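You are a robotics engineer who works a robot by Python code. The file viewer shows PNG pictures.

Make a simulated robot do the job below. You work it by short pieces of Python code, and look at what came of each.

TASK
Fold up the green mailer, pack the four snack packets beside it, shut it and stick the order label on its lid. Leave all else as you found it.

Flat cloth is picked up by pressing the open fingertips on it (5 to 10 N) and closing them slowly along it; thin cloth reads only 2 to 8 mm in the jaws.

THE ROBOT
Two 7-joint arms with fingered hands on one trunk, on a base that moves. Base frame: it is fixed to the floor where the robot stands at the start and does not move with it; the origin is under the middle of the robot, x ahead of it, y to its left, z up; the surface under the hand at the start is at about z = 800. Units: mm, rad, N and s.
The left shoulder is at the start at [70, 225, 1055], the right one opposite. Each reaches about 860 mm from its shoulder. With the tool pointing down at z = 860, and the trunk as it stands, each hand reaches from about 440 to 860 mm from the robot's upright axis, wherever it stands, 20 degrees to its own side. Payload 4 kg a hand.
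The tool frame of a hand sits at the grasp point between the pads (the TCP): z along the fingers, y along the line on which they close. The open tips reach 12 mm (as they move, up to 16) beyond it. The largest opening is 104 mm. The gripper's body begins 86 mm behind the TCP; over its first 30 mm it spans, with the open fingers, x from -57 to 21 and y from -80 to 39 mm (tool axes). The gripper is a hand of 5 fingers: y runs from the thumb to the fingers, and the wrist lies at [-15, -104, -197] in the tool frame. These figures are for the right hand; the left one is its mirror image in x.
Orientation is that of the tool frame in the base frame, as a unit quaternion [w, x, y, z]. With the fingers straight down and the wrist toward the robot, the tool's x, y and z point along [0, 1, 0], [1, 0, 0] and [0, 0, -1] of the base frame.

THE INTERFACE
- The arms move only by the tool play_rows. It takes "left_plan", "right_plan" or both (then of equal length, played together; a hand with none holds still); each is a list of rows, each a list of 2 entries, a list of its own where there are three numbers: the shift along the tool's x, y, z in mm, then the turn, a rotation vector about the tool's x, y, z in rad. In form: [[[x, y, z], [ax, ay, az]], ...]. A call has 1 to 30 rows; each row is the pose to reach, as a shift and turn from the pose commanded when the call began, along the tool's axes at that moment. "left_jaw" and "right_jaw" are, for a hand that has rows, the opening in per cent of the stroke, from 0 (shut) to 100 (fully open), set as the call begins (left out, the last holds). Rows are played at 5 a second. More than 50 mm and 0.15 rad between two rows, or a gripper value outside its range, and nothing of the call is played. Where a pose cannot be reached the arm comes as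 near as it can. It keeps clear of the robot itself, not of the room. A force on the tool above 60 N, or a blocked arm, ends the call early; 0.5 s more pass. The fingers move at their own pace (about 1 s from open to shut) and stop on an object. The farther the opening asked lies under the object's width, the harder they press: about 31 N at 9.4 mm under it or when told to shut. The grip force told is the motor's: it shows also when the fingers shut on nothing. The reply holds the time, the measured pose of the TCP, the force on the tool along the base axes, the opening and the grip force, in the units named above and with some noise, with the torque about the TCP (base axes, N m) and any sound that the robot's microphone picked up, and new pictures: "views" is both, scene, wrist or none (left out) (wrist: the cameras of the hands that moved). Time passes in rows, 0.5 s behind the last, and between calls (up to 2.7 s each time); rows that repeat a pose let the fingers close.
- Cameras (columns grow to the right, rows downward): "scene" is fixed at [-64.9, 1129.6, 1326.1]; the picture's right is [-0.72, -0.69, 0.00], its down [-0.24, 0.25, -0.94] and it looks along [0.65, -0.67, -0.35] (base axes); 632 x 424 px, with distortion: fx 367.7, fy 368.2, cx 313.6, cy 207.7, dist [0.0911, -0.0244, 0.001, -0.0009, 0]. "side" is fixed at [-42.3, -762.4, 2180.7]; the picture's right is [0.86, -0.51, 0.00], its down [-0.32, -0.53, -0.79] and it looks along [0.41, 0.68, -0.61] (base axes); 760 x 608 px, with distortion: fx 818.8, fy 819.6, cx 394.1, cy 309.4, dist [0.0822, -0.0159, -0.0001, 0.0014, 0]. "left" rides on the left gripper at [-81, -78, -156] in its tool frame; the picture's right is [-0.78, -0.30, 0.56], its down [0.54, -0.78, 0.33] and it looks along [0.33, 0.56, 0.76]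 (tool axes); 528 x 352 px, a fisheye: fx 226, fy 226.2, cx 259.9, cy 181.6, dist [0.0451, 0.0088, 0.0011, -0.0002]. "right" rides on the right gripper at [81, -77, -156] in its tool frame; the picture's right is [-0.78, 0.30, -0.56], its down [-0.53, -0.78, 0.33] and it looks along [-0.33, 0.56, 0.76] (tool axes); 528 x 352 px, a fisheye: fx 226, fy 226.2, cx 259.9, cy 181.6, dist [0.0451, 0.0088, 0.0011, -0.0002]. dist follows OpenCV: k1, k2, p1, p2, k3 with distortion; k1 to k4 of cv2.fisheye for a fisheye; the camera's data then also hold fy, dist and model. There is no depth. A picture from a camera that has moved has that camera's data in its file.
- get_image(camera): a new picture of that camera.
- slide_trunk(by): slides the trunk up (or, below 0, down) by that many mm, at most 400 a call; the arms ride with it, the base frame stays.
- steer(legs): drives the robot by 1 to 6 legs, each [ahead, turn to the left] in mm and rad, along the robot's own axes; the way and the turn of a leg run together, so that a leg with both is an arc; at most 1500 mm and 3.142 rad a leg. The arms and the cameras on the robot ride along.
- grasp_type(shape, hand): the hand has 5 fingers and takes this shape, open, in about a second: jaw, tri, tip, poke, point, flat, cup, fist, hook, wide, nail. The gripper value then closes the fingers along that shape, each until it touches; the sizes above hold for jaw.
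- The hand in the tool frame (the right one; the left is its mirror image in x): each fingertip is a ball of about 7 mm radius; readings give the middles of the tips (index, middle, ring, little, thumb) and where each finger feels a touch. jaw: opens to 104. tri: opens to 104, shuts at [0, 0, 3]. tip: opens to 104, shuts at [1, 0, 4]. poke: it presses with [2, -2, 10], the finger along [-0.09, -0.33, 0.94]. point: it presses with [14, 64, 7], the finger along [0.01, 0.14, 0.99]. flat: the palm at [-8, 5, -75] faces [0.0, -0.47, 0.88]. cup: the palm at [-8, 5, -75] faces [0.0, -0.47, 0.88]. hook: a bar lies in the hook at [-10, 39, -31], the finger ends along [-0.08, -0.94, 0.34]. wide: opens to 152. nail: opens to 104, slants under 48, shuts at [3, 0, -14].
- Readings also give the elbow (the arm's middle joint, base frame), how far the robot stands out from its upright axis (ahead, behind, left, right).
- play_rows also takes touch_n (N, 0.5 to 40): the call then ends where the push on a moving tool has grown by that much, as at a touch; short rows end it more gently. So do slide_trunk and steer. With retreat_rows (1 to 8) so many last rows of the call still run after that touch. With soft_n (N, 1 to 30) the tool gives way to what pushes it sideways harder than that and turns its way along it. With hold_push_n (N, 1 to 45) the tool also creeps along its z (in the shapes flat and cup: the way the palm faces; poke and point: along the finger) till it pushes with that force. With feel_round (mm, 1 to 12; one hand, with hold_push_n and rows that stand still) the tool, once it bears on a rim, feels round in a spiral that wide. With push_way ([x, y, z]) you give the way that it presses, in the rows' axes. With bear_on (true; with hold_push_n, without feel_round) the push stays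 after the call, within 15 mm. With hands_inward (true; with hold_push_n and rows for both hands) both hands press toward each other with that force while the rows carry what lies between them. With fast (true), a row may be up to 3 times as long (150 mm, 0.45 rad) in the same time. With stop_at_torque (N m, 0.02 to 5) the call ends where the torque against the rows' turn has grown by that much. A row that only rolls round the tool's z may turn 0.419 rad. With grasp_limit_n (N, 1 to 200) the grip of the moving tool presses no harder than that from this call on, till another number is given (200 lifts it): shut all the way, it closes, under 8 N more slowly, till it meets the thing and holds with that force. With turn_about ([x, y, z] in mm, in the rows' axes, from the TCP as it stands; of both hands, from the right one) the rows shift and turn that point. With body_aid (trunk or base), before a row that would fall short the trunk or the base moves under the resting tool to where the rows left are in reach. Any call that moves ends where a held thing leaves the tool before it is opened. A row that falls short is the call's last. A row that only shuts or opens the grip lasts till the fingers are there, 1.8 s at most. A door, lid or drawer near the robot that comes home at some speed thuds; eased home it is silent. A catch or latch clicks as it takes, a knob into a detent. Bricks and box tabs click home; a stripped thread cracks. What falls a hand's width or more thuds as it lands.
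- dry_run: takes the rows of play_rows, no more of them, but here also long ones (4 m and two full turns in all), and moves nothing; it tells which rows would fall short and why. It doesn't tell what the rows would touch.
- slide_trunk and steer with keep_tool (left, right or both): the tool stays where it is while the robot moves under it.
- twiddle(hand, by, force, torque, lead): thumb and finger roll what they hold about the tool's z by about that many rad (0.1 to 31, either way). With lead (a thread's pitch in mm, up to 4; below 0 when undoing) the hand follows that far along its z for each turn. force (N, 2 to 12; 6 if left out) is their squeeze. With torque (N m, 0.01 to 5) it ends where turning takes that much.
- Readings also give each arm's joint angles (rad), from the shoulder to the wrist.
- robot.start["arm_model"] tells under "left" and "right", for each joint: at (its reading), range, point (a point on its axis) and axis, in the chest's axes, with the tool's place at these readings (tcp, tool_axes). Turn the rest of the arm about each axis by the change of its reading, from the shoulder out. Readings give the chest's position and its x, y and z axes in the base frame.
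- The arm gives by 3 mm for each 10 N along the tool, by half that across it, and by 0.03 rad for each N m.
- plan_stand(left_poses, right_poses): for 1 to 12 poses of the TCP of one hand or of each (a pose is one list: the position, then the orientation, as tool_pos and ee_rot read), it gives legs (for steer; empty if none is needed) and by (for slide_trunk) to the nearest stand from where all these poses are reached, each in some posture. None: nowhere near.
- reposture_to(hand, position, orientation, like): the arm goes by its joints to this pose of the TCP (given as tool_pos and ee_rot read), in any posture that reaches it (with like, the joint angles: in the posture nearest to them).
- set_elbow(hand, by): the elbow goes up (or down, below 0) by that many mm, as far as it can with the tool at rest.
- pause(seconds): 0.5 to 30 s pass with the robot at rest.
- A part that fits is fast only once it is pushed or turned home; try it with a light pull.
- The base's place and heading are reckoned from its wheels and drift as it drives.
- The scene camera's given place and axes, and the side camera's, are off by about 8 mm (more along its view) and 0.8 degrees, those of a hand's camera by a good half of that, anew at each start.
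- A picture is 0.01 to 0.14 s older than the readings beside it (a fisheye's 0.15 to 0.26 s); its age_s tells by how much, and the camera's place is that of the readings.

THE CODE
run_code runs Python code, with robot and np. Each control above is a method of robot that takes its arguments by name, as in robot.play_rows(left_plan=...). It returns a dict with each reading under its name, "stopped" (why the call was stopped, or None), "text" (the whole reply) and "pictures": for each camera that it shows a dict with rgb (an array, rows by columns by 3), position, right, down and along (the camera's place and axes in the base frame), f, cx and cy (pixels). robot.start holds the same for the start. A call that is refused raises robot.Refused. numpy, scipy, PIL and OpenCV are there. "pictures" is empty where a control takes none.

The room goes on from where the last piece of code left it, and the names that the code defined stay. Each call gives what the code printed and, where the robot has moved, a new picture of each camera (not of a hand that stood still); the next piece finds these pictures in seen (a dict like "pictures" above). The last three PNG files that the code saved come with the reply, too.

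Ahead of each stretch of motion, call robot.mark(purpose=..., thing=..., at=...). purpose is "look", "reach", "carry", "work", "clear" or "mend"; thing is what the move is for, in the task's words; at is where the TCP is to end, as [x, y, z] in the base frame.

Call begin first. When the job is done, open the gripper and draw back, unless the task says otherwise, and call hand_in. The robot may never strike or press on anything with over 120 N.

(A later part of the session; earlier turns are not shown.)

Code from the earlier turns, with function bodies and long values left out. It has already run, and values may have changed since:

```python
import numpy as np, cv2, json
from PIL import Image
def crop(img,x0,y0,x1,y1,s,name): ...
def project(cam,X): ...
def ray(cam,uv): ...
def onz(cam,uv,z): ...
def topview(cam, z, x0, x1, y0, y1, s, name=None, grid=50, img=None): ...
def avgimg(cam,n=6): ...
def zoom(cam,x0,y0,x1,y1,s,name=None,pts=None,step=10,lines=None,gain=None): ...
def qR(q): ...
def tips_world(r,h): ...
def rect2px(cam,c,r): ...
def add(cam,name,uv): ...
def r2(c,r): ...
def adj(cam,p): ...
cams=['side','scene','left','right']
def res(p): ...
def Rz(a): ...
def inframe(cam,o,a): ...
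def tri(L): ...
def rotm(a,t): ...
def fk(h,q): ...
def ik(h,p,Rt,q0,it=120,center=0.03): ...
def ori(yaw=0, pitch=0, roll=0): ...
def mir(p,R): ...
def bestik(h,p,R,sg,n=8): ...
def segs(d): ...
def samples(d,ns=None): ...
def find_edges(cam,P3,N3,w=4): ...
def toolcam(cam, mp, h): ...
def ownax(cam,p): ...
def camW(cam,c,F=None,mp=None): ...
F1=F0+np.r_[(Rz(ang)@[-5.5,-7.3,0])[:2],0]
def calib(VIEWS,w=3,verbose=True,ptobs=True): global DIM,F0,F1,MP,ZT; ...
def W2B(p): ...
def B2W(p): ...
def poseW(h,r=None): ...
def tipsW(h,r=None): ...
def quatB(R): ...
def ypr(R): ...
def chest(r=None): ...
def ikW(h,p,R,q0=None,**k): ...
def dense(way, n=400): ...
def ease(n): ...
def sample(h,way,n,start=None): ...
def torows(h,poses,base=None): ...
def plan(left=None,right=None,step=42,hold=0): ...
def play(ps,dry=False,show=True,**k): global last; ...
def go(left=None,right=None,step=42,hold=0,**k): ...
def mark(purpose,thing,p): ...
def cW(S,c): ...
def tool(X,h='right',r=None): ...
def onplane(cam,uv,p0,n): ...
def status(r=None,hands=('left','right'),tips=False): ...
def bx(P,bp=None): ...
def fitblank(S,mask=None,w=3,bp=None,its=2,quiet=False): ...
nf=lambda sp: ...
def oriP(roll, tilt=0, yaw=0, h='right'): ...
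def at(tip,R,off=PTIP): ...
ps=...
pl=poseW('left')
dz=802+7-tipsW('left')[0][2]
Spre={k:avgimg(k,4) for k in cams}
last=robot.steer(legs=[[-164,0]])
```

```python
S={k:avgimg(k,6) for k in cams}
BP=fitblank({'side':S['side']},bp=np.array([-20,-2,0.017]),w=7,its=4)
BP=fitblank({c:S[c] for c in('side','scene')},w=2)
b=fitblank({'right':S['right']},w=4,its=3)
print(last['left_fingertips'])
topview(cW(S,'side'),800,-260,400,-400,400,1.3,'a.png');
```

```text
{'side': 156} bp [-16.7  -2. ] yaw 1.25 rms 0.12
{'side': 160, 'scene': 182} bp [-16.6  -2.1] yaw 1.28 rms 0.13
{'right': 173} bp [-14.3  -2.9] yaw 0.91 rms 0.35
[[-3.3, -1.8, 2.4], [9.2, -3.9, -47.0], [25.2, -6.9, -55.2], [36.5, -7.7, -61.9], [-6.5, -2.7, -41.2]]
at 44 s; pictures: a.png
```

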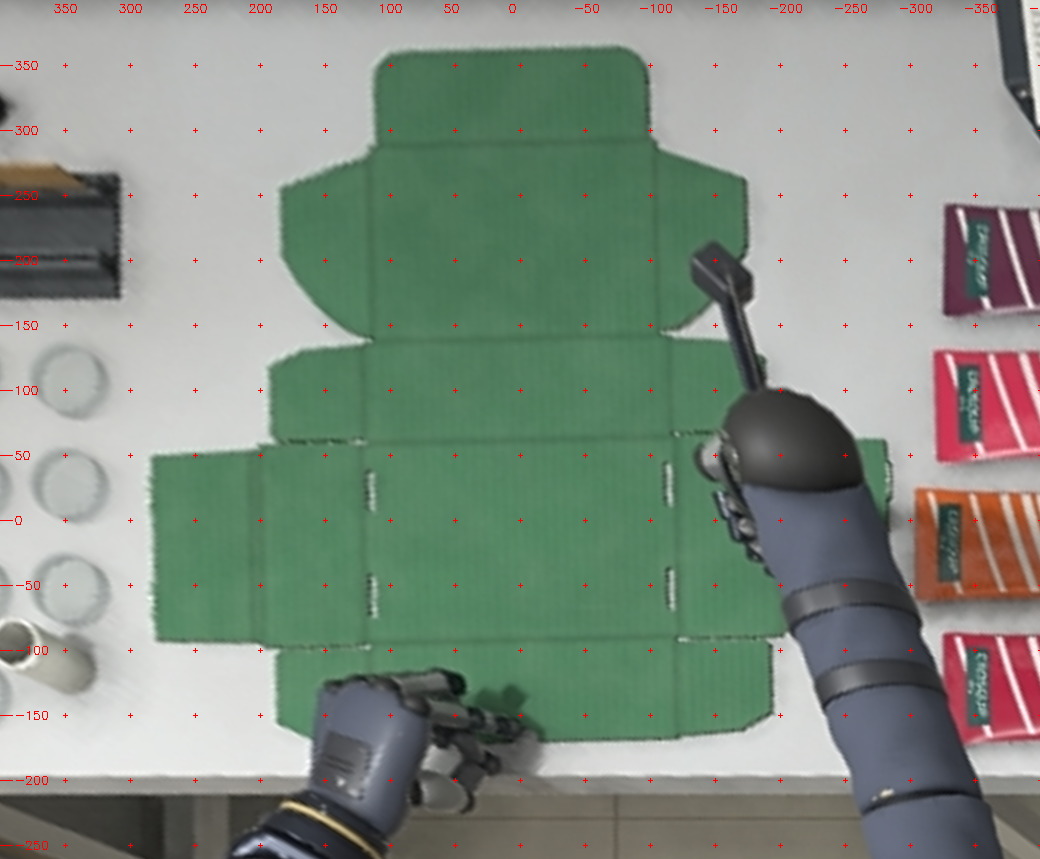

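```python
def regF1(bp_hand,bp_true,k=1.):
    global F1
    dy=(bp_hand[2]-bp_true[2])*k;c=W2B([*(bp_true[:2]+k*(bp_hand[:2]-bp_true[:2])),0])
    a=F1[2]+dy;o=c-Rz(a)@[bp_true[0],bp_true[1],0];F1=np.array([o[0],o[1],a])
regF1(b,BP,0.8);fitblank({'right':S['right']},w=3)
def spheres(h,p,R,shape=None,tips=None):
    shape=shape or last[h+'_shape'];t=np.array(tips if tips is not None else last[h+'_fingertips'],float).copy()
    if h=='left' and tips is None: t[:,0]*=-1
    L=[]
    def cap(n,a,b,r0,r1,k=4):
        for s in np.linspace(0,1,k): L.append((n,np.array(a)*(1-s)+np.array(b)*s,r0*(1-s)+r1*s))
    mcp=[(7,28,-84),(-11,28,-86),(-28,24,-86),(-44,18,-90)]
    for i in range(4):
        m=np.array(mcp[i],float);d=t[i]-m;D_=np.linalg.norm(d)
        # planar 3-link with equal bends
        ls=np.array([46,26,20.])*(1 if i<3 else .9)
        u=d/D_;n=np.cross([1,0,0],u);n/=np.linalg.norm(n);n=-n
        best=min(np.linspace(0,1.9,60),key=lambda a:abs(abs(ls[0]+ls[1]*np.exp(1j*a)+ls[2]*np.exp(1.8j*a))-D_))
        z=np.cumsum(ls*np.exp(-1j*best*np.array([0,1,1.8])));z*=np.exp(-1j*np.angle(z[-1]))*D_/abs(z[-1])
        J=[m]+[m+u*c.real+n*c.imag for c in z]
        cap('f%d'%i,J[0],J[1],11,9.5);cap('f%d'%i,J[1],J[2],9.5,8.5,3);cap('tip%d'%i,J[2],J[3],8.5,7,3)
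    base=np.array([-5,-35,-95.]);d=t[4]-base;D_=np.linalg.norm(d);u=d/D_;n=np.cross([1,0,0],u);n/=np.linalg.norm(n)
    ls=np.array([48,30,22.]);best=min(np.linspace(0,1.6,60),key=lambda a:abs(abs(ls[0]+ls[1]*np.exp(.6j*a)+ls[2]*np.exp(1.8j*a))-D_))
    z=np.cumsum(ls*np.exp(-1j*best*np.array([0,.6,1.8])));z*=np.exp(-1j*np.angle(z[-1]))*D_/abs(z[-1]);J=[base]+[base+u*c.real+n*c.imag for c in z]
    cap('th',J[0],J[1],19,12);cap('th',J[1],J[2],10,8.5,3);cap('thtip',J[2],J[3],8.5,7,3)
    for x in (2,-17,-36): cap('palm',(x,22,-92),(-15+(x+17)*.7,-42,-125),17,22,4)
    cap('wrist',(-15,-55,-135),(-15,-104,-197),42,48,3);L.append(('cam',np.array([85,-80,-165.]),24))
    P=np.array([l[1] for l in L],float)
    if h=='left': P[:,0]*=-1
    return [l[0] for l in L],np.array(p)+P@R.T,np.array([l[2] for l in L])
def lowest(h,p,R,k=6,**kw):
    n,P,r=spheres(h,p,R,**kw);o={}
    for i in np.argsort(P[:,2]-r):
        if n[i] not in o: o[n[i]]=(P[i].round().tolist(),round(P[i,2]-r[i]))
    print(h,list(o.items())[:k])
def drawhand(im,cam,h,p,R,x0,y0,s,**kw):
    n,P,r=spheres(h,p,R,**kw);uv=project(cam,P);d=np.linalg.norm(P-cam['position'],axis=1)
    for u,rr,dd in zip(uv,r,d): cv2.circle(im,(int((u[0]-x0)*s),int((u[1]-y0)*s)),int(rr/dd*cam['f']*s),(255,255,0),1)
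im=zoom(S['scene'],340,130,500,340,5,gain=.7)
for h in('left','right'): drawhand(im,cW(S,'scene'),h,*poseW(h),340,130,5)
Image.fromarray(im).save('a.png')
PTIP=np.array([14.5,65.9,-2.1]);KTIP=np.array([-2,-1,3.])
lowest('right',*at([74,-228,806],oriP(60,50),PTIP))
lowest('left',*at([64,228,806],ori(-10,10),KTIP))
print(last['left_elbow'],B2W(last['left_elbow']))
```

```text
{'right': 173} bp [-16.2  -2.3] yaw 1.21 rms 0.35
right [('tip0', ([71.0, -226.0, 806.0], 799)), ('f0', ([67.0, -238.0, 821.0], 812)), ('f3', ([6.0, -275.0, 827.0], 818)), ('f2', ([14.0, -261.0, 828.0], 819)), ('f1', ([27.0, -253.0, 834.0], 824)), ('tip3', ([-12.0, -265.0, 838.0], 829))]
left [('tip0', ([63.0, 227.0, 806.0], 799)), ('f0', ([69.0, 225.0, 825.0], 817)), ('th', ([41.0, 227.0, 832.0], 823)), ('thtip', ([41.0, 227.0, 832.0], 823)), ('f1', ([70.0, 238.0, 842.0], 834)), ('tip1', ([70.0, 238.0, 842.0], 834))]
[-81.1, 681.3, 762.9] [-524.076  286.653  762.9  ]
at 44 s; pictures: a.png
```

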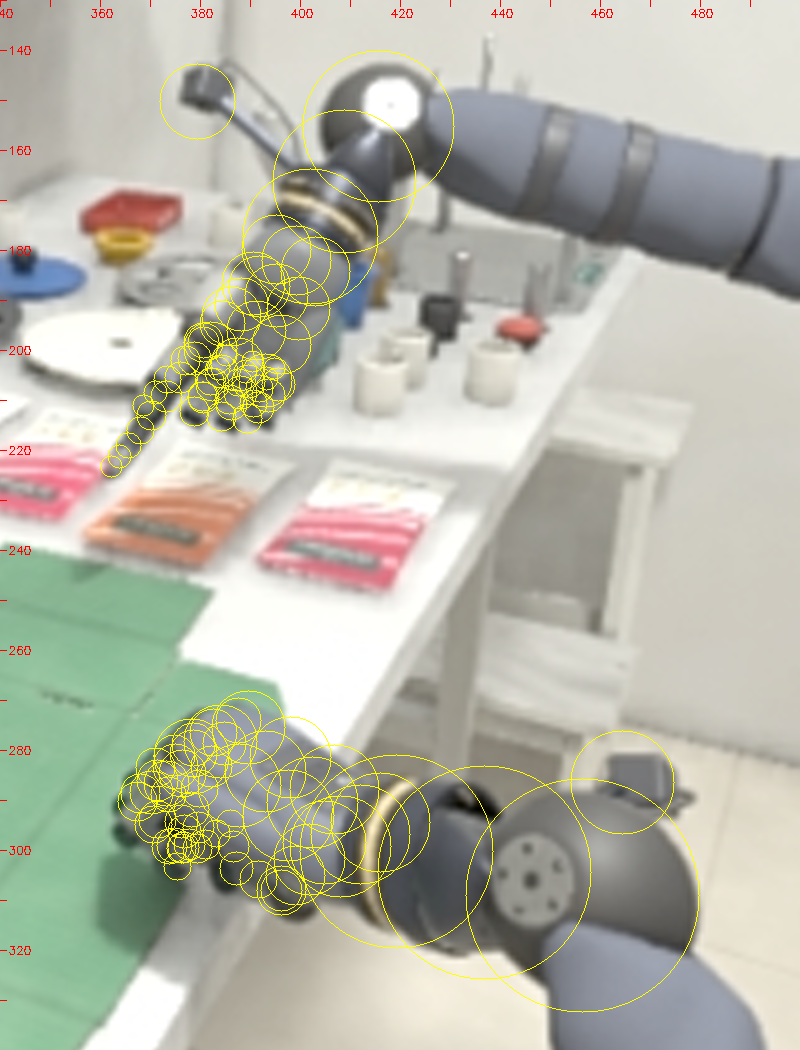

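```python
def cmdpose(h,r=None):
    r=r or last;p,R=poseW(h,r);F=np.array(r.get(h+'_mean force',r[h+'_contact_force']))@Rz(F1[2])
    F=np.array(r[h+'_contact_force'])@Rz(F1[2])
    if np.linalg.norm(F)<2.2: return p,R
    f=R.T@F;return p-R@(f*[.25,.3,.45]),R
def play(ps,dry=False,show=True,rel=False,**k):
    global last
    a={h+'_plan':torows(h,s,poseW(h) if rel else cmdpose(h)) for h,s in ps.items()}
    if dry:
        d=robot.dry_run(**a);print(len(list(ps.values())[0]),'rows:',d['text'].split('\nleft fingertips')[0].split('\nright fingertips')[0]);return d
    last=robot.play_rows(**a,**k)
    if show: status(hands=list(ps) if show is True else ('left','right'),tips=True)
    return last
def atL(tip,R,off): return at(tip,R,np.array(off)*[-1,1,1])
KTIP=np.array([2,-1,3.])
RL=ori(-10,10);RRp=oriP(60,50)
tl=bx([87,228,812]);tr=bx([87,-228,811])
ps=plan(left=[([-140,25,845],ori(-20,32)),atL(tl+[-40,-35,45],ori(-12,14),KTIP),atL(tl,RL,KTIP)],right=[at(tr+[-15,0,45],oriP(52,42),PTIP),at(tr,RRp,PTIP)])
play(ps,dry=True)
q=last['left_joint angles']
for p,R in ps['left']:
    q,e,m,pts=ikW('left',p,R,q,it=30,center=0.005);print(p.round(),'elb',pts[3].round(),'wr',pts[5].round())
mark('mend','green mailer',tl)
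play(ps)
```

```text
11 rows: every row is in reach
[-156.   11.  826.] elb [-511.  293.  773.] wr [-335.   92.  932.]
[-138.   27.  846.] elb [-488.  301.  790.] wr [-314.  107.  958.]
[-111.   53.  851.] elb [-469.  313.  807.] wr [-282.  129.  973.]
[-85.  80. 854.] elb [-454.  323.  824.] wr [-252.  151.  986.]
[-60. 108. 857.] elb [-439.  330.  842.] wr [-221.  172.  997.]
[-34. 135. 859.] elb [-425.  333.  860.] wr [-190.  194. 1007.]
[ -8. 162. 860.] elb [-411.  334.  880.] wr [-158.  215. 1016.]
[ 19. 188. 860.] elb [-395.  330.  903.] wr [-125.  235. 1024.]
[ 44. 211. 848.] elb [-381.  320.  923.] wr [ -94.  253. 1018.]
[ 59. 223. 827.] elb [-375.  311.  931.] wr [ -76.  263. 1001.]
[ 66. 230. 815.] elb [-370.  305.  938.] wr [-66. 268. 991.]
t 46.5 stopped: None 
  left poke p [ 68.4 229.4 818.6] ypr [-10.4  10.   -0.4] F [ 0.6 -0.2  1. ] w 0.2 g 0.0 q [ 1.15  0.25 -0.5   0.78  0.61 -1.   -0.05]
    tips [[69.5, 226.7, 816.3], [57.6, 225.1, 858.7]]
  right point p [  12.7 -211.6  824. ] ypr [-23.9 -18.8  35.7] F [0.  0.1 1.1] w 0.0 g 0.1 q [ 1.37  0.63 -1.33  1.    1.46 -0.96  1.06]
    tips [[74.2, -226.0, 812.0], [47.9, -229.2, 843.7]]
at 46 s; pictures: scene, right, left, side
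```

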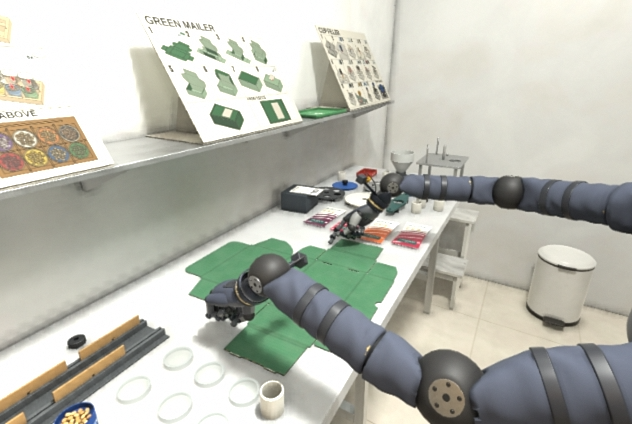

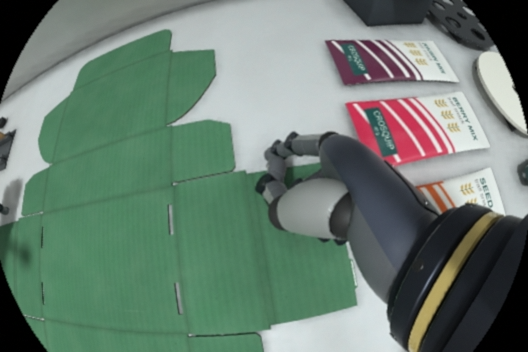

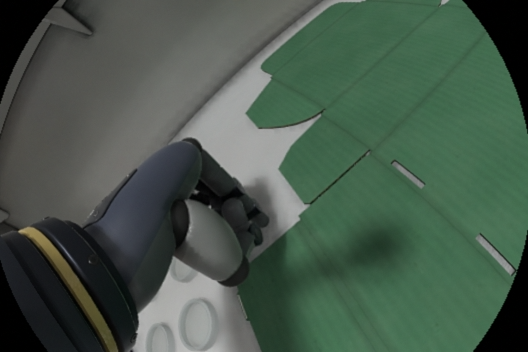

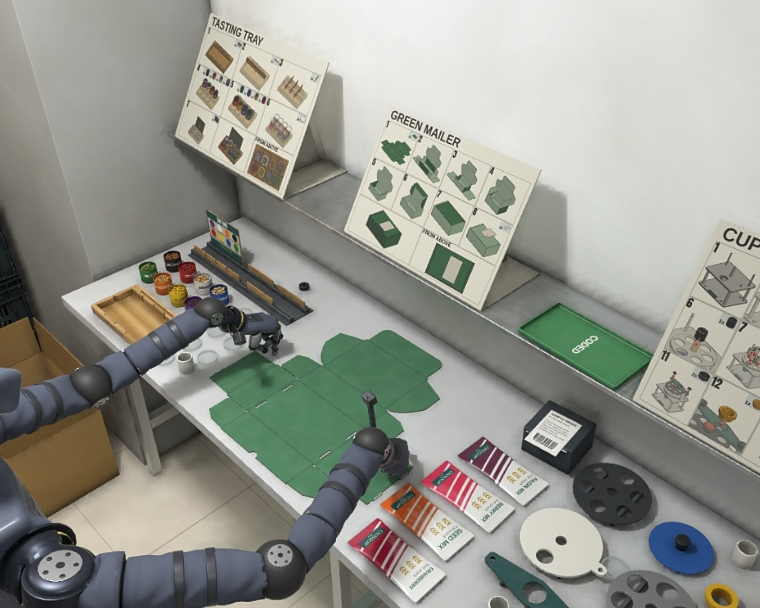

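```python
def shift(h,d): 
    p,R=poseW(h);return (p+np.array(d,float),R)
go(left=[shift('left',[-4,0,-10])],right=[shift('right',[0,0,-7])],step=5,hold=2,rel=True);print(last['left_fingertips'][0],last['right_fingertips'][0])
```

```text
t 47.7 stopped: None {'left_mean force': [0.25, 0.05, 3.06], 'left_touch': [[-4.5, 5.1, 11.8], None, None, None, None], 'right_mean force': [-0.76, -0.31, 4.7], 'right_touch': [[11.7, 69.5, 5.3], None, None, None, None]}
  left poke p [ 62.6 230.4 809.3] ypr [-10.2  10.3  -0.2] F [1.2 0.1 2.8] w 0.2 g 0.2 q [ 1.12  0.26 -0.5   0.81  0.61 -0.99 -0.04]
    tips [[63.8, 227.7, 807.0], [51.6, 226.0, 849.4]]
  right point p [  11.8 -212.   818.9] ypr [-23.8 -18.1  36.2] F [-0.7  0.6  4.3] w 0.0 g 0.1 q [ 1.35  0.63 -1.32  1.    1.44 -0.94  1.06]
    tips [[73.8, -226.4, 807.7], [46.6, -229.7, 839.0]]
[-2.5, 1.2, 2.6] [14.7, 62.9, -0.1]
at 48 s; pictures: scene, right, left, side
```

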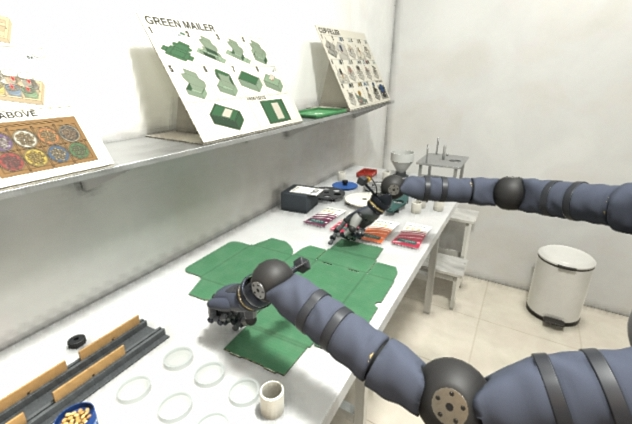

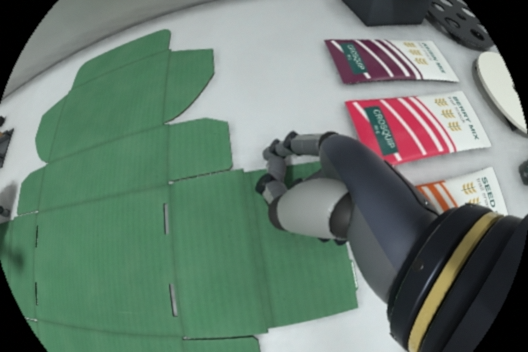

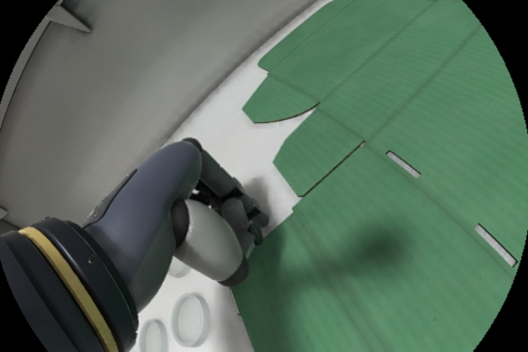

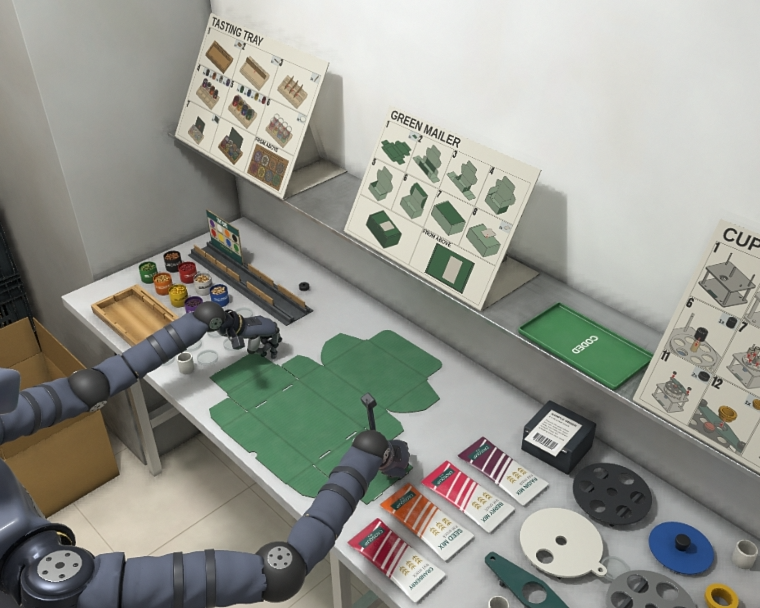

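```python
mark('carry','green mailer',[-85,228,809])
go(left=[shift('left',[-55,0,0])],right=[shift('right',[-63,0,0.5])],step=15,rel=True)
S={k:avgimg(k,3) for k in('side','scene')}
BP=fitblank({'side':S['side']},bp=np.array([-66,-2,0.005]),w=7,its=4);BP=fitblank(S,w=2)
```

```text
t 49.4 stopped: None {'left_touch': [[-4.1, 1.9, 10.8], None, None, None, None], 'right_touch': [[9.5, 69.2, 4.5], None, None, None, None]}
  left poke p [  8.1 230.6 810. ] ypr [-10.2  10.5  -0.2] F [ 1.9 -1.   3.9] w 0.2 g 0.1 q [ 0.93  0.38 -0.49  1.21  0.58 -1.12  0.11]
    tips [[8.6, 228.0, 807.1], [-3.0, 226.1, 850.0]]
  right point p [ -52.  -211.2  818.8] ypr [-23.9 -18.   36.1] F [1.2 0.3 4.2] w 96.3 g 0.0 q [ 1.31  0.84 -1.34  1.4   1.33 -0.93  1.3 ]
    tips [[10.1, -226.2, 807.3], [-17.2, -229.0, 839.0]]
{'side': 114} bp [-68.4  -0.7] yaw 0.22 rms 0.72
{'side': 125, 'scene': 126} bp [-68.6  -0.8] yaw 0.25 rms 0.13
at 49 s; pictures: scene, right, left, side
```

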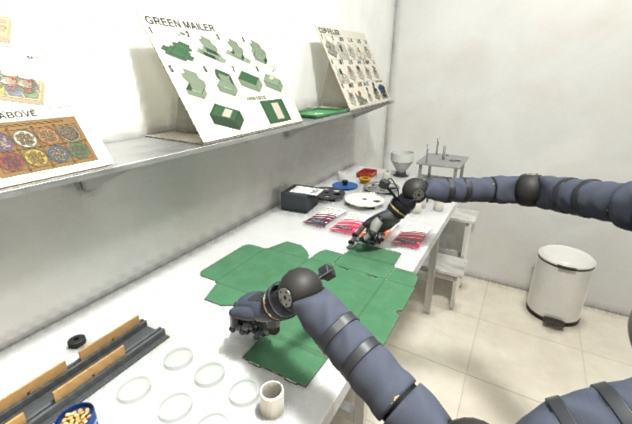

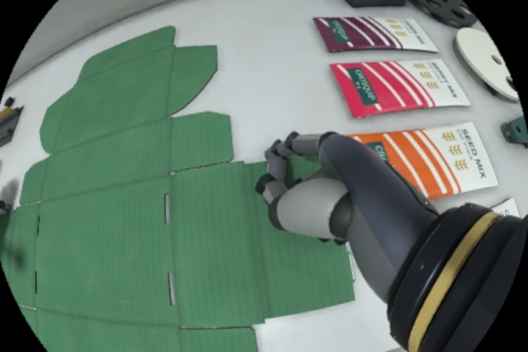

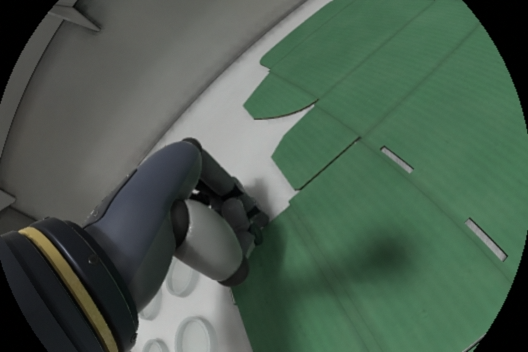

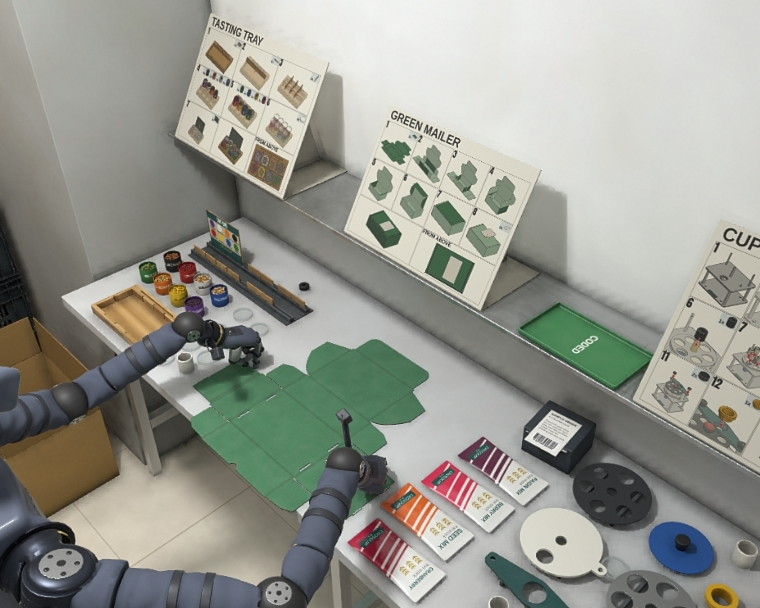

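```python
go(left=[shift('left',[-92,0,0.5])],right=[shift('right',[-93.5,0,0.5])],step=16,rel=True)
S={k:avgimg(k,5) for k in cams}
ontable=lambda sp: sp[:,0]>-30
BP=fitblank({'side':S['side']},bp=np.array([-161,-1,0.0]),w=5,its=3,mask=ontable);BP=fitblank({c:S[c] for c in('side','scene')},w=2,mask=ontable)
for c in('left','right'): fitblank({c:S[c]},w=4,its=3,mask=ontable)
```

```text
t 51.5 stopped: None {'left_touch': [[-5.4, 4.9, 11.0], None, None, None, None], 'right_touch': [[9.8, 66.2, 4.7], None, None, None, None]}
  left poke p [-82.8 230.  810.3] ypr [-10.2  10.3  -0.2] F [0.8 0.6 3. ] w 0.2 g 0.0 q [ 0.7   0.52 -0.44  1.67  0.57 -1.28  0.27]
    tips [[-80.7, 228.1, 808.2], [-93.8, 225.5, 850.4]]
  right point p [-144.3 -212.   820.3] ypr [-23.8 -18.1  36.1] F [ 0.4 -0.4  4. ] w 96.3 g 0.0 q [ 1.24  1.07 -1.32  1.81  1.21 -0.94  1.53]
    tips [[-84.4, -227.1, 808.3], [-109.4, -229.7, 840.4]]
{'side': 102} bp [-160.6   -0.2] yaw -0.2 rms 0.13
{'side': 105, 'scene': 100} bp [-160.6   -0.2] yaw -0.21 rms 0.13
{'left': 59} bp [-156.4   -1.2] yaw 0.15 rms 0.28
{'right': 96} bp [-157.6   -0.1] yaw -0.28 rms 0.35
at 51 s; pictures: scene, right, left, side
```

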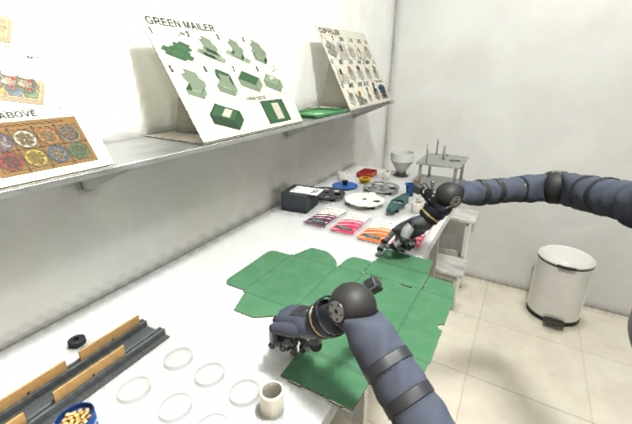

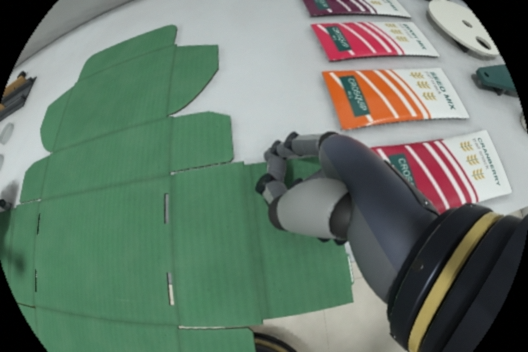

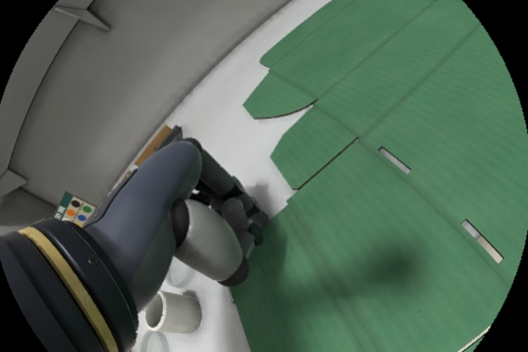

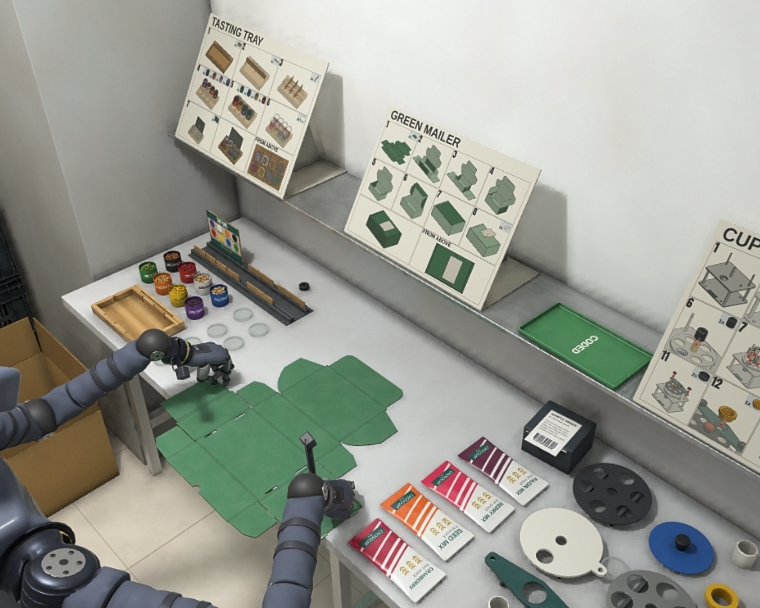

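```python
regF1(BP+[2,0,0],BP)
def lidpose(th,r=88,Y=-103,roll=None,tilt=-10):
    t=np.radians(th);tip=bx([77.5+r*np.cos(t)+7.8*np.sin(t),Y,801+r*np.sin(t)-7.8*np.cos(t)])
    return at(tip,oriP(roll,tilt),PTIP)
q=last['right_joint angles']
for n,(p,R) in [('pre',at(bx([163,-205,828]),oriP(5,-10),PTIP)),('in',at(bx([163,-103,828]),oriP(5,-10),PTIP)),('45',lidpose(45,roll=20)),('90',lidpose(90,roll=55,tilt=-5)),('125',lidpose(125,roll=80,tilt=5))]:
    q,e,m,pts=ikW('right',p,R,q,center=.01);print('%-8s'%n,p.round(),q.round(2),round(e,1),round(m,2),'elb',pts[3].round(),'wr',pts[5].round());lowest('right',p,R,k=9)
n,P,r_=spheres('right',np.zeros(3),np.eye(3))
for a,b_,c in zip(n,P,r_): 
    if a in('f0','tip0','f1','f3','th','thtip'): print(a,b_.round(),round(c,1))
S={k:avgimg(k,6) for k in cams}
im=zoom(S['right'],230,110,370,260,6,gain=.6);drawhand(im,cW(S,'right'),'right',*poseW('right'),230,110,6);Image.fromarray(im).save('a.png')
```

```text
pre      [ -19. -215.  892.] [ 1.41  0.34 -1.    0.03  2.12 -1.71  1.25] 16.4 0.0 elb [-344. -317. 1015.] wr [ -57. -423.  963.]
right [('f0', ([-2.0, -224.0, 831.0], 823)), ('tip0', ([-2.0, -224.0, 831.0], 823)), ('palm', ([-52.0, -301.0, 851.0], 834)), ('f1', ([-27.0, -295.0, 848.0], 837)), ('f2', ([-44.0, -295.0, 851.0], 840)), ('f3', ([-61.0, -300.0, 855.0], 844)), ('thtip', ([1.0, -236.0, 858.0], 851)), ('th', ([-5.0, -247.0, 876.0], 867)), ('tip1', ([-28.0, -253.0, 884.0], 876))]
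in       [ -18. -113.  892.] [ 1.68 -0.4  -1.08  0.03  2.07 -2.01  0.17] 913.8 0.0 elb [-370.  -78. 1099.] wr [ -84.   42. 1127.]
right [('f0', ([-1.0, -122.0, 831.0], 823)), ('tip0', ([-1.0, -122.0, 831.0], 823)), ('palm', ([-52.0, -199.0, 851.0], 834)), ('f1', ([-27.0, -193.0, 848.0], 837)), ('f2', ([-44.0, -193.0, 851.0], 840)), ('f3', ([-60.0, -198.0, 855.0], 844)), ('thtip', ([1.0, -134.0, 858.0], 851)), ('th', ([-5.0, -145.0, 876.0], 867)), ('tip1', ([-28.0, -151.0, 884.0], 876))]
45       [ -52. -112.  914.] [ 1.84 -0.4  -1.07  0.03  2.14 -2.01 -0.39] 1040.6 0.0 elb [-380.  -78. 1143.] wr [-102.   42. 1215.]
right [('palm', ([-78.0, -196.0, 866.0], 849)), ('f0', ([-21.0, -122.0, 860.0], 851)), ('tip0', ([-21.0, -122.0, 860.0], 851)), ('f3', ([-87.0, -195.0, 867.0], 856)), ('f2', ([-70.0, -191.0, 868.0], 857)), ('f1', ([-53.0, -191.0, 870.0], 859)), ('thtip', ([-26.0, -134.0, 887.0], 880)), ('tip3', ([-87.0, -159.0, 898.0], 890)), ('th', ([-37.0, -145.0, 902.0], 894))]
90       [-138. -104.  915.] [ 2.46 -0.4  -1.12  0.03  2.09 -2.01 -3.  ] 1004.4 0.0 elb [-483.  -80. 1292.] wr [-300.   38. 1513.]
right [('palm', ([-141.0, -192.0, 865.0], 848)), ('f3', ([-148.0, -189.0, 861.0], 850)), ('f2', ([-134.0, -186.0, 871.0], 860)), ('f1', ([-121.0, -187.0, 883.0], 872)), ('tip3', ([-162.0, -151.0, 884.0], 876)), ('f0', ([-90.0, -146.0, 890.0], 880)), ('tip0', ([-83.0, -121.0, 889.0], 880)), ('wrist', ([-192.0, -240.0, 922.0], 880)), ('tip2', ([-156.0, -146.0, 895.0], 887))]
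125      [-195. -102.  875.] [ 2.97 -0.4  -1.57  0.03  1.61 -2.01 -3.  ] 1243.4 0.0 elb [-612.  -81. 1347.] wr [-565.   33. 1632.]
right [('f3', ([-185.0, -195.0, 836.0], 825)), ('palm', ([-180.0, -197.0, 843.0], 826)), ('tip3', ([-206.0, -154.0, 845.0], 836)), ('wrist', ([-252.0, -236.0, 881.0], 839)), ('f2', ([-176.0, -190.0, 850.0], 839)), ('tip2', ([-205.0, -147.0, 856.0], 848)), ('f1', ([-171.0, -142.0, 863.0], 854)), ('tip1', ([-197.0, -141.0, 868.0], 860)), ('th', ([-230.0, -196.0, 884.0], 865))]
f0 [  7.  28. -84.] 11.0
f0 [  8.  36. -71.] 10.5
f0 [  9.  44. -58.] 10.0
f0 [ 10.  51. -44.] 9.5
f0 [ 10.  51. -44.] 9.5
f0 [ 11.  55. -32.] 9.0
f0 [ 12.  59. -20.] 8.5
tip0 [ 12.  59. -20.] 8.5
tip0 [ 12.  60. -10.] 7.8
tip0 [13. 62. -0.] 7.0
f1 [-11.  28. -86.] 11.0
f1 [-11.  27. -71.] 10.5
f1 [-11.  27. -55.] 10.0
f1 [-10.  26. -40.] 9.5
f1 [-10.  26. -40.] 9.5
f1 [-10.  13. -39.] 9.0
f1 [-10.   0. -39.] 8.5
f3 [-44.  18. -90.] 11.0
f3 [-42.  18. -76.] 10.5
f3 [-41.  18. -63.] 10.0
f3 [-39.  18. -49.] 9.5
f3 [-39.  18. -49.] 9.5
f3 [-37.   7. -49.] 9.0
f3 [-35.  -5. -50.] 8.5
th [ -5. -35. -95.] 19.0
th [ -1. -26. -82.] 16.7
th [  2. -18. -69.] 14.3
th [  6.  -9. -56.] 12.0
th [  6.  -9. -56.] 10.0
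th [  9.   1. -45.] 9.2
th [ 12.  11. -35.] 8.5
thtip [ 12.  11. -35.] 8.5
thtip [ 14.  21. -31.] 7.8
thtip [ 17.  31. -27.] 7.0
at 51 s; pictures: a.png
```

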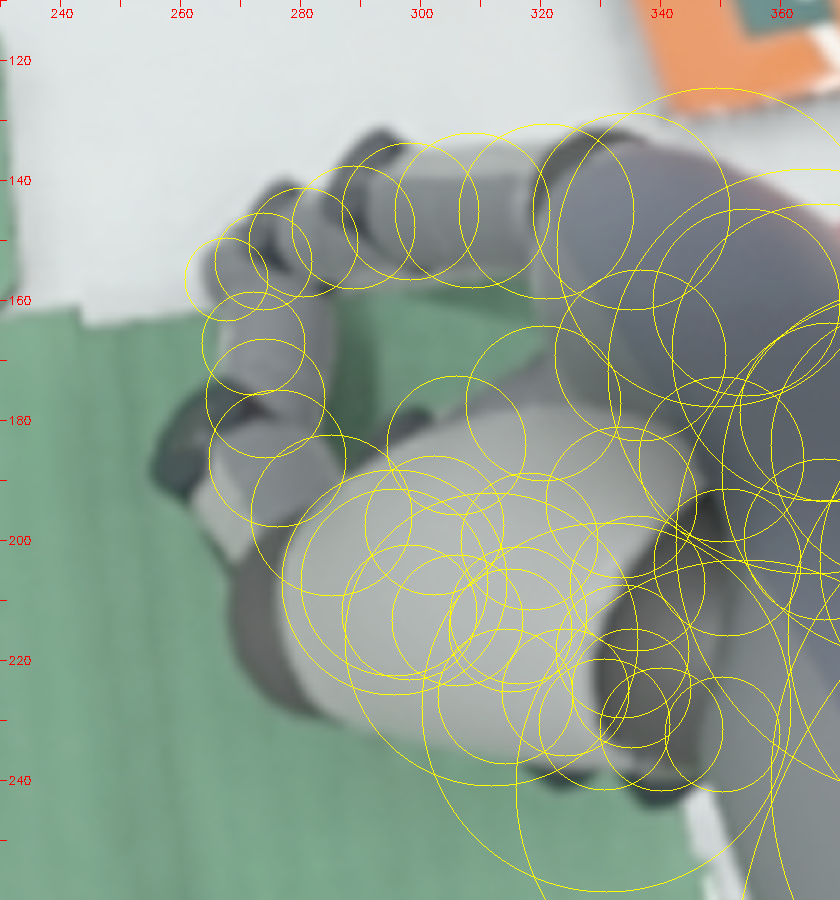

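```python
def lidpose(th,r=98,Y=-103,roll=None,tilt=-6,yaw=0):
    t=np.radians(th);tip=bx([77.5+r*np.cos(t)+7.8*np.sin(t),Y,801+r*np.sin(t)-7.8*np.cos(t)])
    return at(tip,oriP(roll,tilt,yaw),PTIP)
q=last['right_joint angles']
pre=at(bx([158,-185,832]),oriP(12,-6,-15),PTIP)
for n,(p,R) in [('pre',pre),('in',at(bx([176,-103,832]),oriP(12,-6,-15),PTIP)),('45',lidpose(45,roll=25,yaw=-10)),('90',lidpose(90,r=92,roll=55,tilt=-5)),('125',lidpose(125,r=88,roll=80,tilt=5))]:
    q,e,m,pts=ikW('right',p,R,q,center=.01);print('%-8s'%n,p.round(),q.round(2),round(e,1),round(m,2),'elb',pts[3].round(),'wr',pts[5].round());lowest('right',p,R,k=6)
RL=ori(-20,30)
tl=bx([-67,4,813])
ps=plan(left=[shift('left',[3,-8,22]),atL(tl+[40,70,35],ori(-17,24),KTIP),atL(tl,RL,KTIP)],right=[shift('right',[6,0,22]),at(bx([135,-205,860]),oriP(35,18,-10),PTIP),pre])
play(ps,dry=True)
for p,R in ps['right']: lowest('right',p,R,k=3)
```

```text
pre      [ -31. -183.  893.] [ 1.11  0.75 -0.97  1.11  2.05 -1.05  1.78] 0.0 0.82 elb [-424. -436.  954.] wr [-120. -373.  971.]
right [('f0', ([-12.0, -202.0, 836.0], 828)), ('tip0', ([-12.0, -202.0, 836.0], 828)), ('palm', ([-84.0, -260.0, 855.0], 838)), ('f1', ([-57.0, -261.0, 855.0], 844)), ('f2', ([-74.0, -257.0, 855.0], 844)), ('f3', ([-92.0, -256.0, 857.0], 846))]
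in       [ -13. -101.  893.] [ 1.13  0.58 -0.96  1.09  1.9  -0.99  1.91] 0.0 0.97 elb [-395. -390.  944.] wr [-102. -291.  971.]
right [('f0', ([6.0, -120.0, 836.0], 828)), ('tip0', ([6.0, -120.0, 836.0], 828)), ('palm', ([-66.0, -178.0, 855.0], 838)), ('f1', ([-39.0, -179.0, 855.0], 844)), ('f2', ([-56.0, -175.0, 855.0], 844)), ('f3', ([-73.0, -174.0, 857.0], 846))]
45       [ -50. -100.  918.] [ 1.04  0.68 -0.89  1.34  1.81 -0.9   1.84] 0.0 1.05 elb [-420. -420.  933.] wr [-142. -292.  986.]
right [('palm', ([-88.0, -183.0, 874.0], 857)), ('f0', ([-17.0, -121.0, 868.0], 859)), ('tip0', ([-17.0, -121.0, 868.0], 859)), ('f3', ([-96.0, -179.0, 874.0], 863)), ('f2', ([-79.0, -178.0, 876.0], 865)), ('f1', ([-62.0, -182.0, 879.0], 868))]
90       [-138. -104.  919.] [ 0.72  0.84 -0.71  1.72  1.79 -0.65  1.39] 0.0 0.79 elb [-493. -463.  893.] wr [-232. -304.  949.]
right [('palm', ([-141.0, -192.0, 869.0], 852)), ('f3', ([-148.0, -189.0, 865.0], 854)), ('f2', ([-134.0, -186.0, 875.0], 864)), ('f1', ([-121.0, -187.0, 887.0], 876)), ('tip3', ([-162.0, -151.0, 888.0], 880)), ('f0', ([-90.0, -146.0, 894.0], 884))]
125      [-195. -102.  875.] [ 0.42  0.9  -0.61  1.92  1.67 -0.39  0.96] 0.0 0.59 elb [-552. -478.  867.] wr [-300. -298.  895.]
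right [('f3', ([-185.0, -195.0, 836.0], 825)), ('palm', ([-180.0, -197.0, 843.0], 826)), ('tip3', ([-206.0, -154.0, 845.0], 836)), ('wrist', ([-252.0, -236.0, 881.0], 839)), ('f2', ([-176.0, -190.0, 850.0], 839)), ('tip2', ([-205.0, -147.0, 856.0], 848))]
14 rows: every row is in reach
right [('tip0', ([-82.0, -227.0, 827.0], 820)), ('f0', ([-85.0, -240.0, 843.0], 834)), ('f3', ([-145.0, -276.0, 849.0], 840))]
right [('tip0', ([-66.0, -225.0, 851.0], 844)), ('f0', ([-70.0, -238.0, 865.0], 857)), ('f3', ([-131.0, -273.0, 872.0], 862))]
right [('tip0', ([-57.0, -221.0, 860.0], 853)), ('f0', ([-60.0, -236.0, 874.0], 865)), ('f3', ([-124.0, -267.0, 880.0], 871))]
right [('tip0', ([-50.0, -218.0, 865.0], 858)), ('f0', ([-54.0, -233.0, 877.0], 869)), ('f3', ([-119.0, -260.0, 884.0], 874))]
right [('tip0', ([-45.0, -214.0, 866.0], 859)), ('f0', ([-49.0, -229.0, 878.0], 869)), ('f3', ([-116.0, -253.0, 885.0], 876))]
right [('tip0', ([-40.0, -210.0, 866.0], 859)), ('f0', ([-45.0, -226.0, 877.0], 868)), ('f3', ([-112.0, -247.0, 886.0], 876))]
right [('tip0', ([-36.0, -206.0, 865.0], 858)), ('f0', ([-41.0, -223.0, 874.0], 866)), ('f3', ([-109.0, -240.0, 885.0], 875))]
right [('tip0', ([-30.0, -203.0, 862.0], 855)), ('f0', ([-36.0, -220.0, 870.0], 861)), ('f3', ([-104.0, -235.0, 883.0], 873))]
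right [('tip0', ([-24.0, -200.0, 858.0], 851)), ('f0', ([-30.0, -218.0, 864.0], 856)), ('f3', ([-98.0, -232.0, 880.0], 870))]
right [('tip0', ([-19.0, -197.0, 854.0], 847)), ('f0', ([-25.0, -215.0, 858.0], 850)), ('palm', ([-98.0, -271.0, 881.0], 864))]
right [('tip0', ([-14.0, -193.0, 849.0], 842)), ('f0', ([-21.0, -212.0, 852.0], 844)), ('palm', ([-93.0, -268.0, 874.0], 857))]
right [('tip0', ([-10.0, -189.0, 843.0], 836)), ('f0', ([-16.0, -208.0, 845.0], 837)), ('palm', ([-89.0, -264.0, 866.0], 849))]
right [('f0', ([-14.0, -204.0, 839.0], 831)), ('tip0', ([-14.0, -204.0, 839.0], 831)), ('palm', ([-85.0, -262.0, 859.0], 842))]
right [('f0', ([-12.0, -202.0, 836.0], 828)), ('tip0', ([-12.0, -202.0, 836.0], 828)), ('palm', ([-84.0, -260.0, 855.0], 838))]
at 51 s; pictures: scene, side
```

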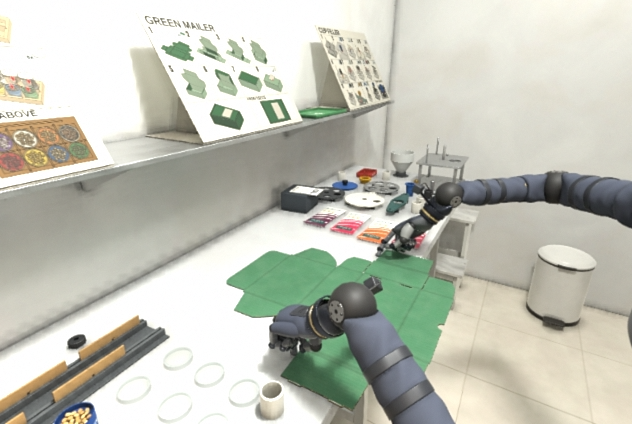

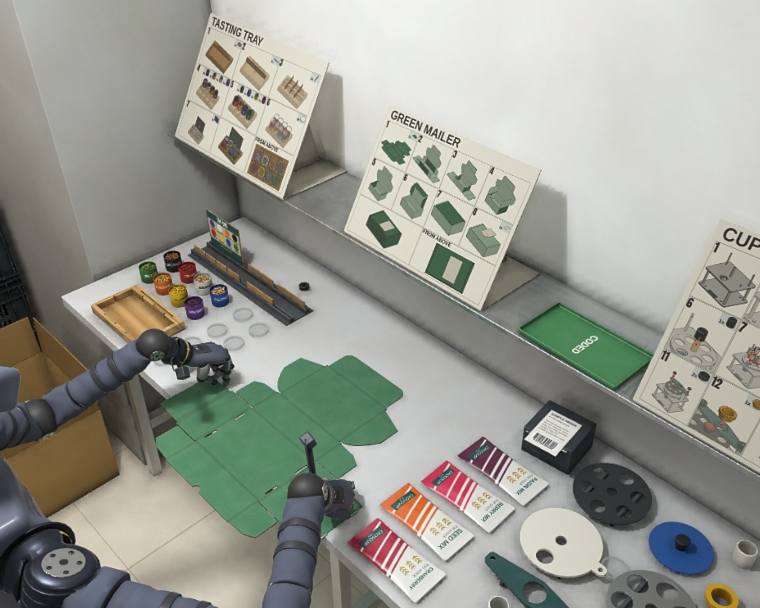

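```python
mark('reach','back wall of the green mailer',pre[0])
play(ps)
mark('work','green mailer',bx([-67,4,802]))
dz=801-tipsW('left')[0][2]
go(left=[shift('left',[0,0,dz])],step=3.5,hold=2,rel=True);print(last['left_fingertips'][0])
```

```text
t 54.8 stopped: None 
  left poke p [-229.8    4.8  814.8] ypr [-19.8  30.    0.1] F [-0.3 -0.5  0.3] w 0.2 g 0.0 q [ 0.41  0.3  -0.8   2.21 -0.1  -1.25  0.62]
    tips [[-229.6, 1.7, 812.5], [-253.5, 6.3, 849.1]]
  right point p [ -29.2 -182.5  889.8] ypr [ 12.4 -77.3 118.2] F [-0.5 -0.1 -0.2] w 96.3 g 0.0 q [ 1.15  0.75 -1.04  1.09  2.09 -1.04  1.77]
    tips [[-3.0, -183.6, 831.6], [-13.7, -211.1, 860.1]]
t 56.6 stopped: None {'left_mean force': [-0.61, -0.52, 3.71], 'left_touch': [[-3.6, 1.4, 10.3], None, None, None, None], 'right_mean force': [-0.01, 0.14, 0.1]}
  left poke p [-226.8    3.6  806.7] ypr [-19.8  30.1   0.1] F [-1.6  0.5  4.5] w 0.2 g 0.0 q [ 0.39  0.3  -0.8   2.19 -0.11 -1.22  0.63]
    tips [[-226.2, 1.8, 804.6], [-250.6, 5.2, 841.0]]
[-1.5, -0.1, 2.4]
at 57 s; pictures: scene, right, left, side
```

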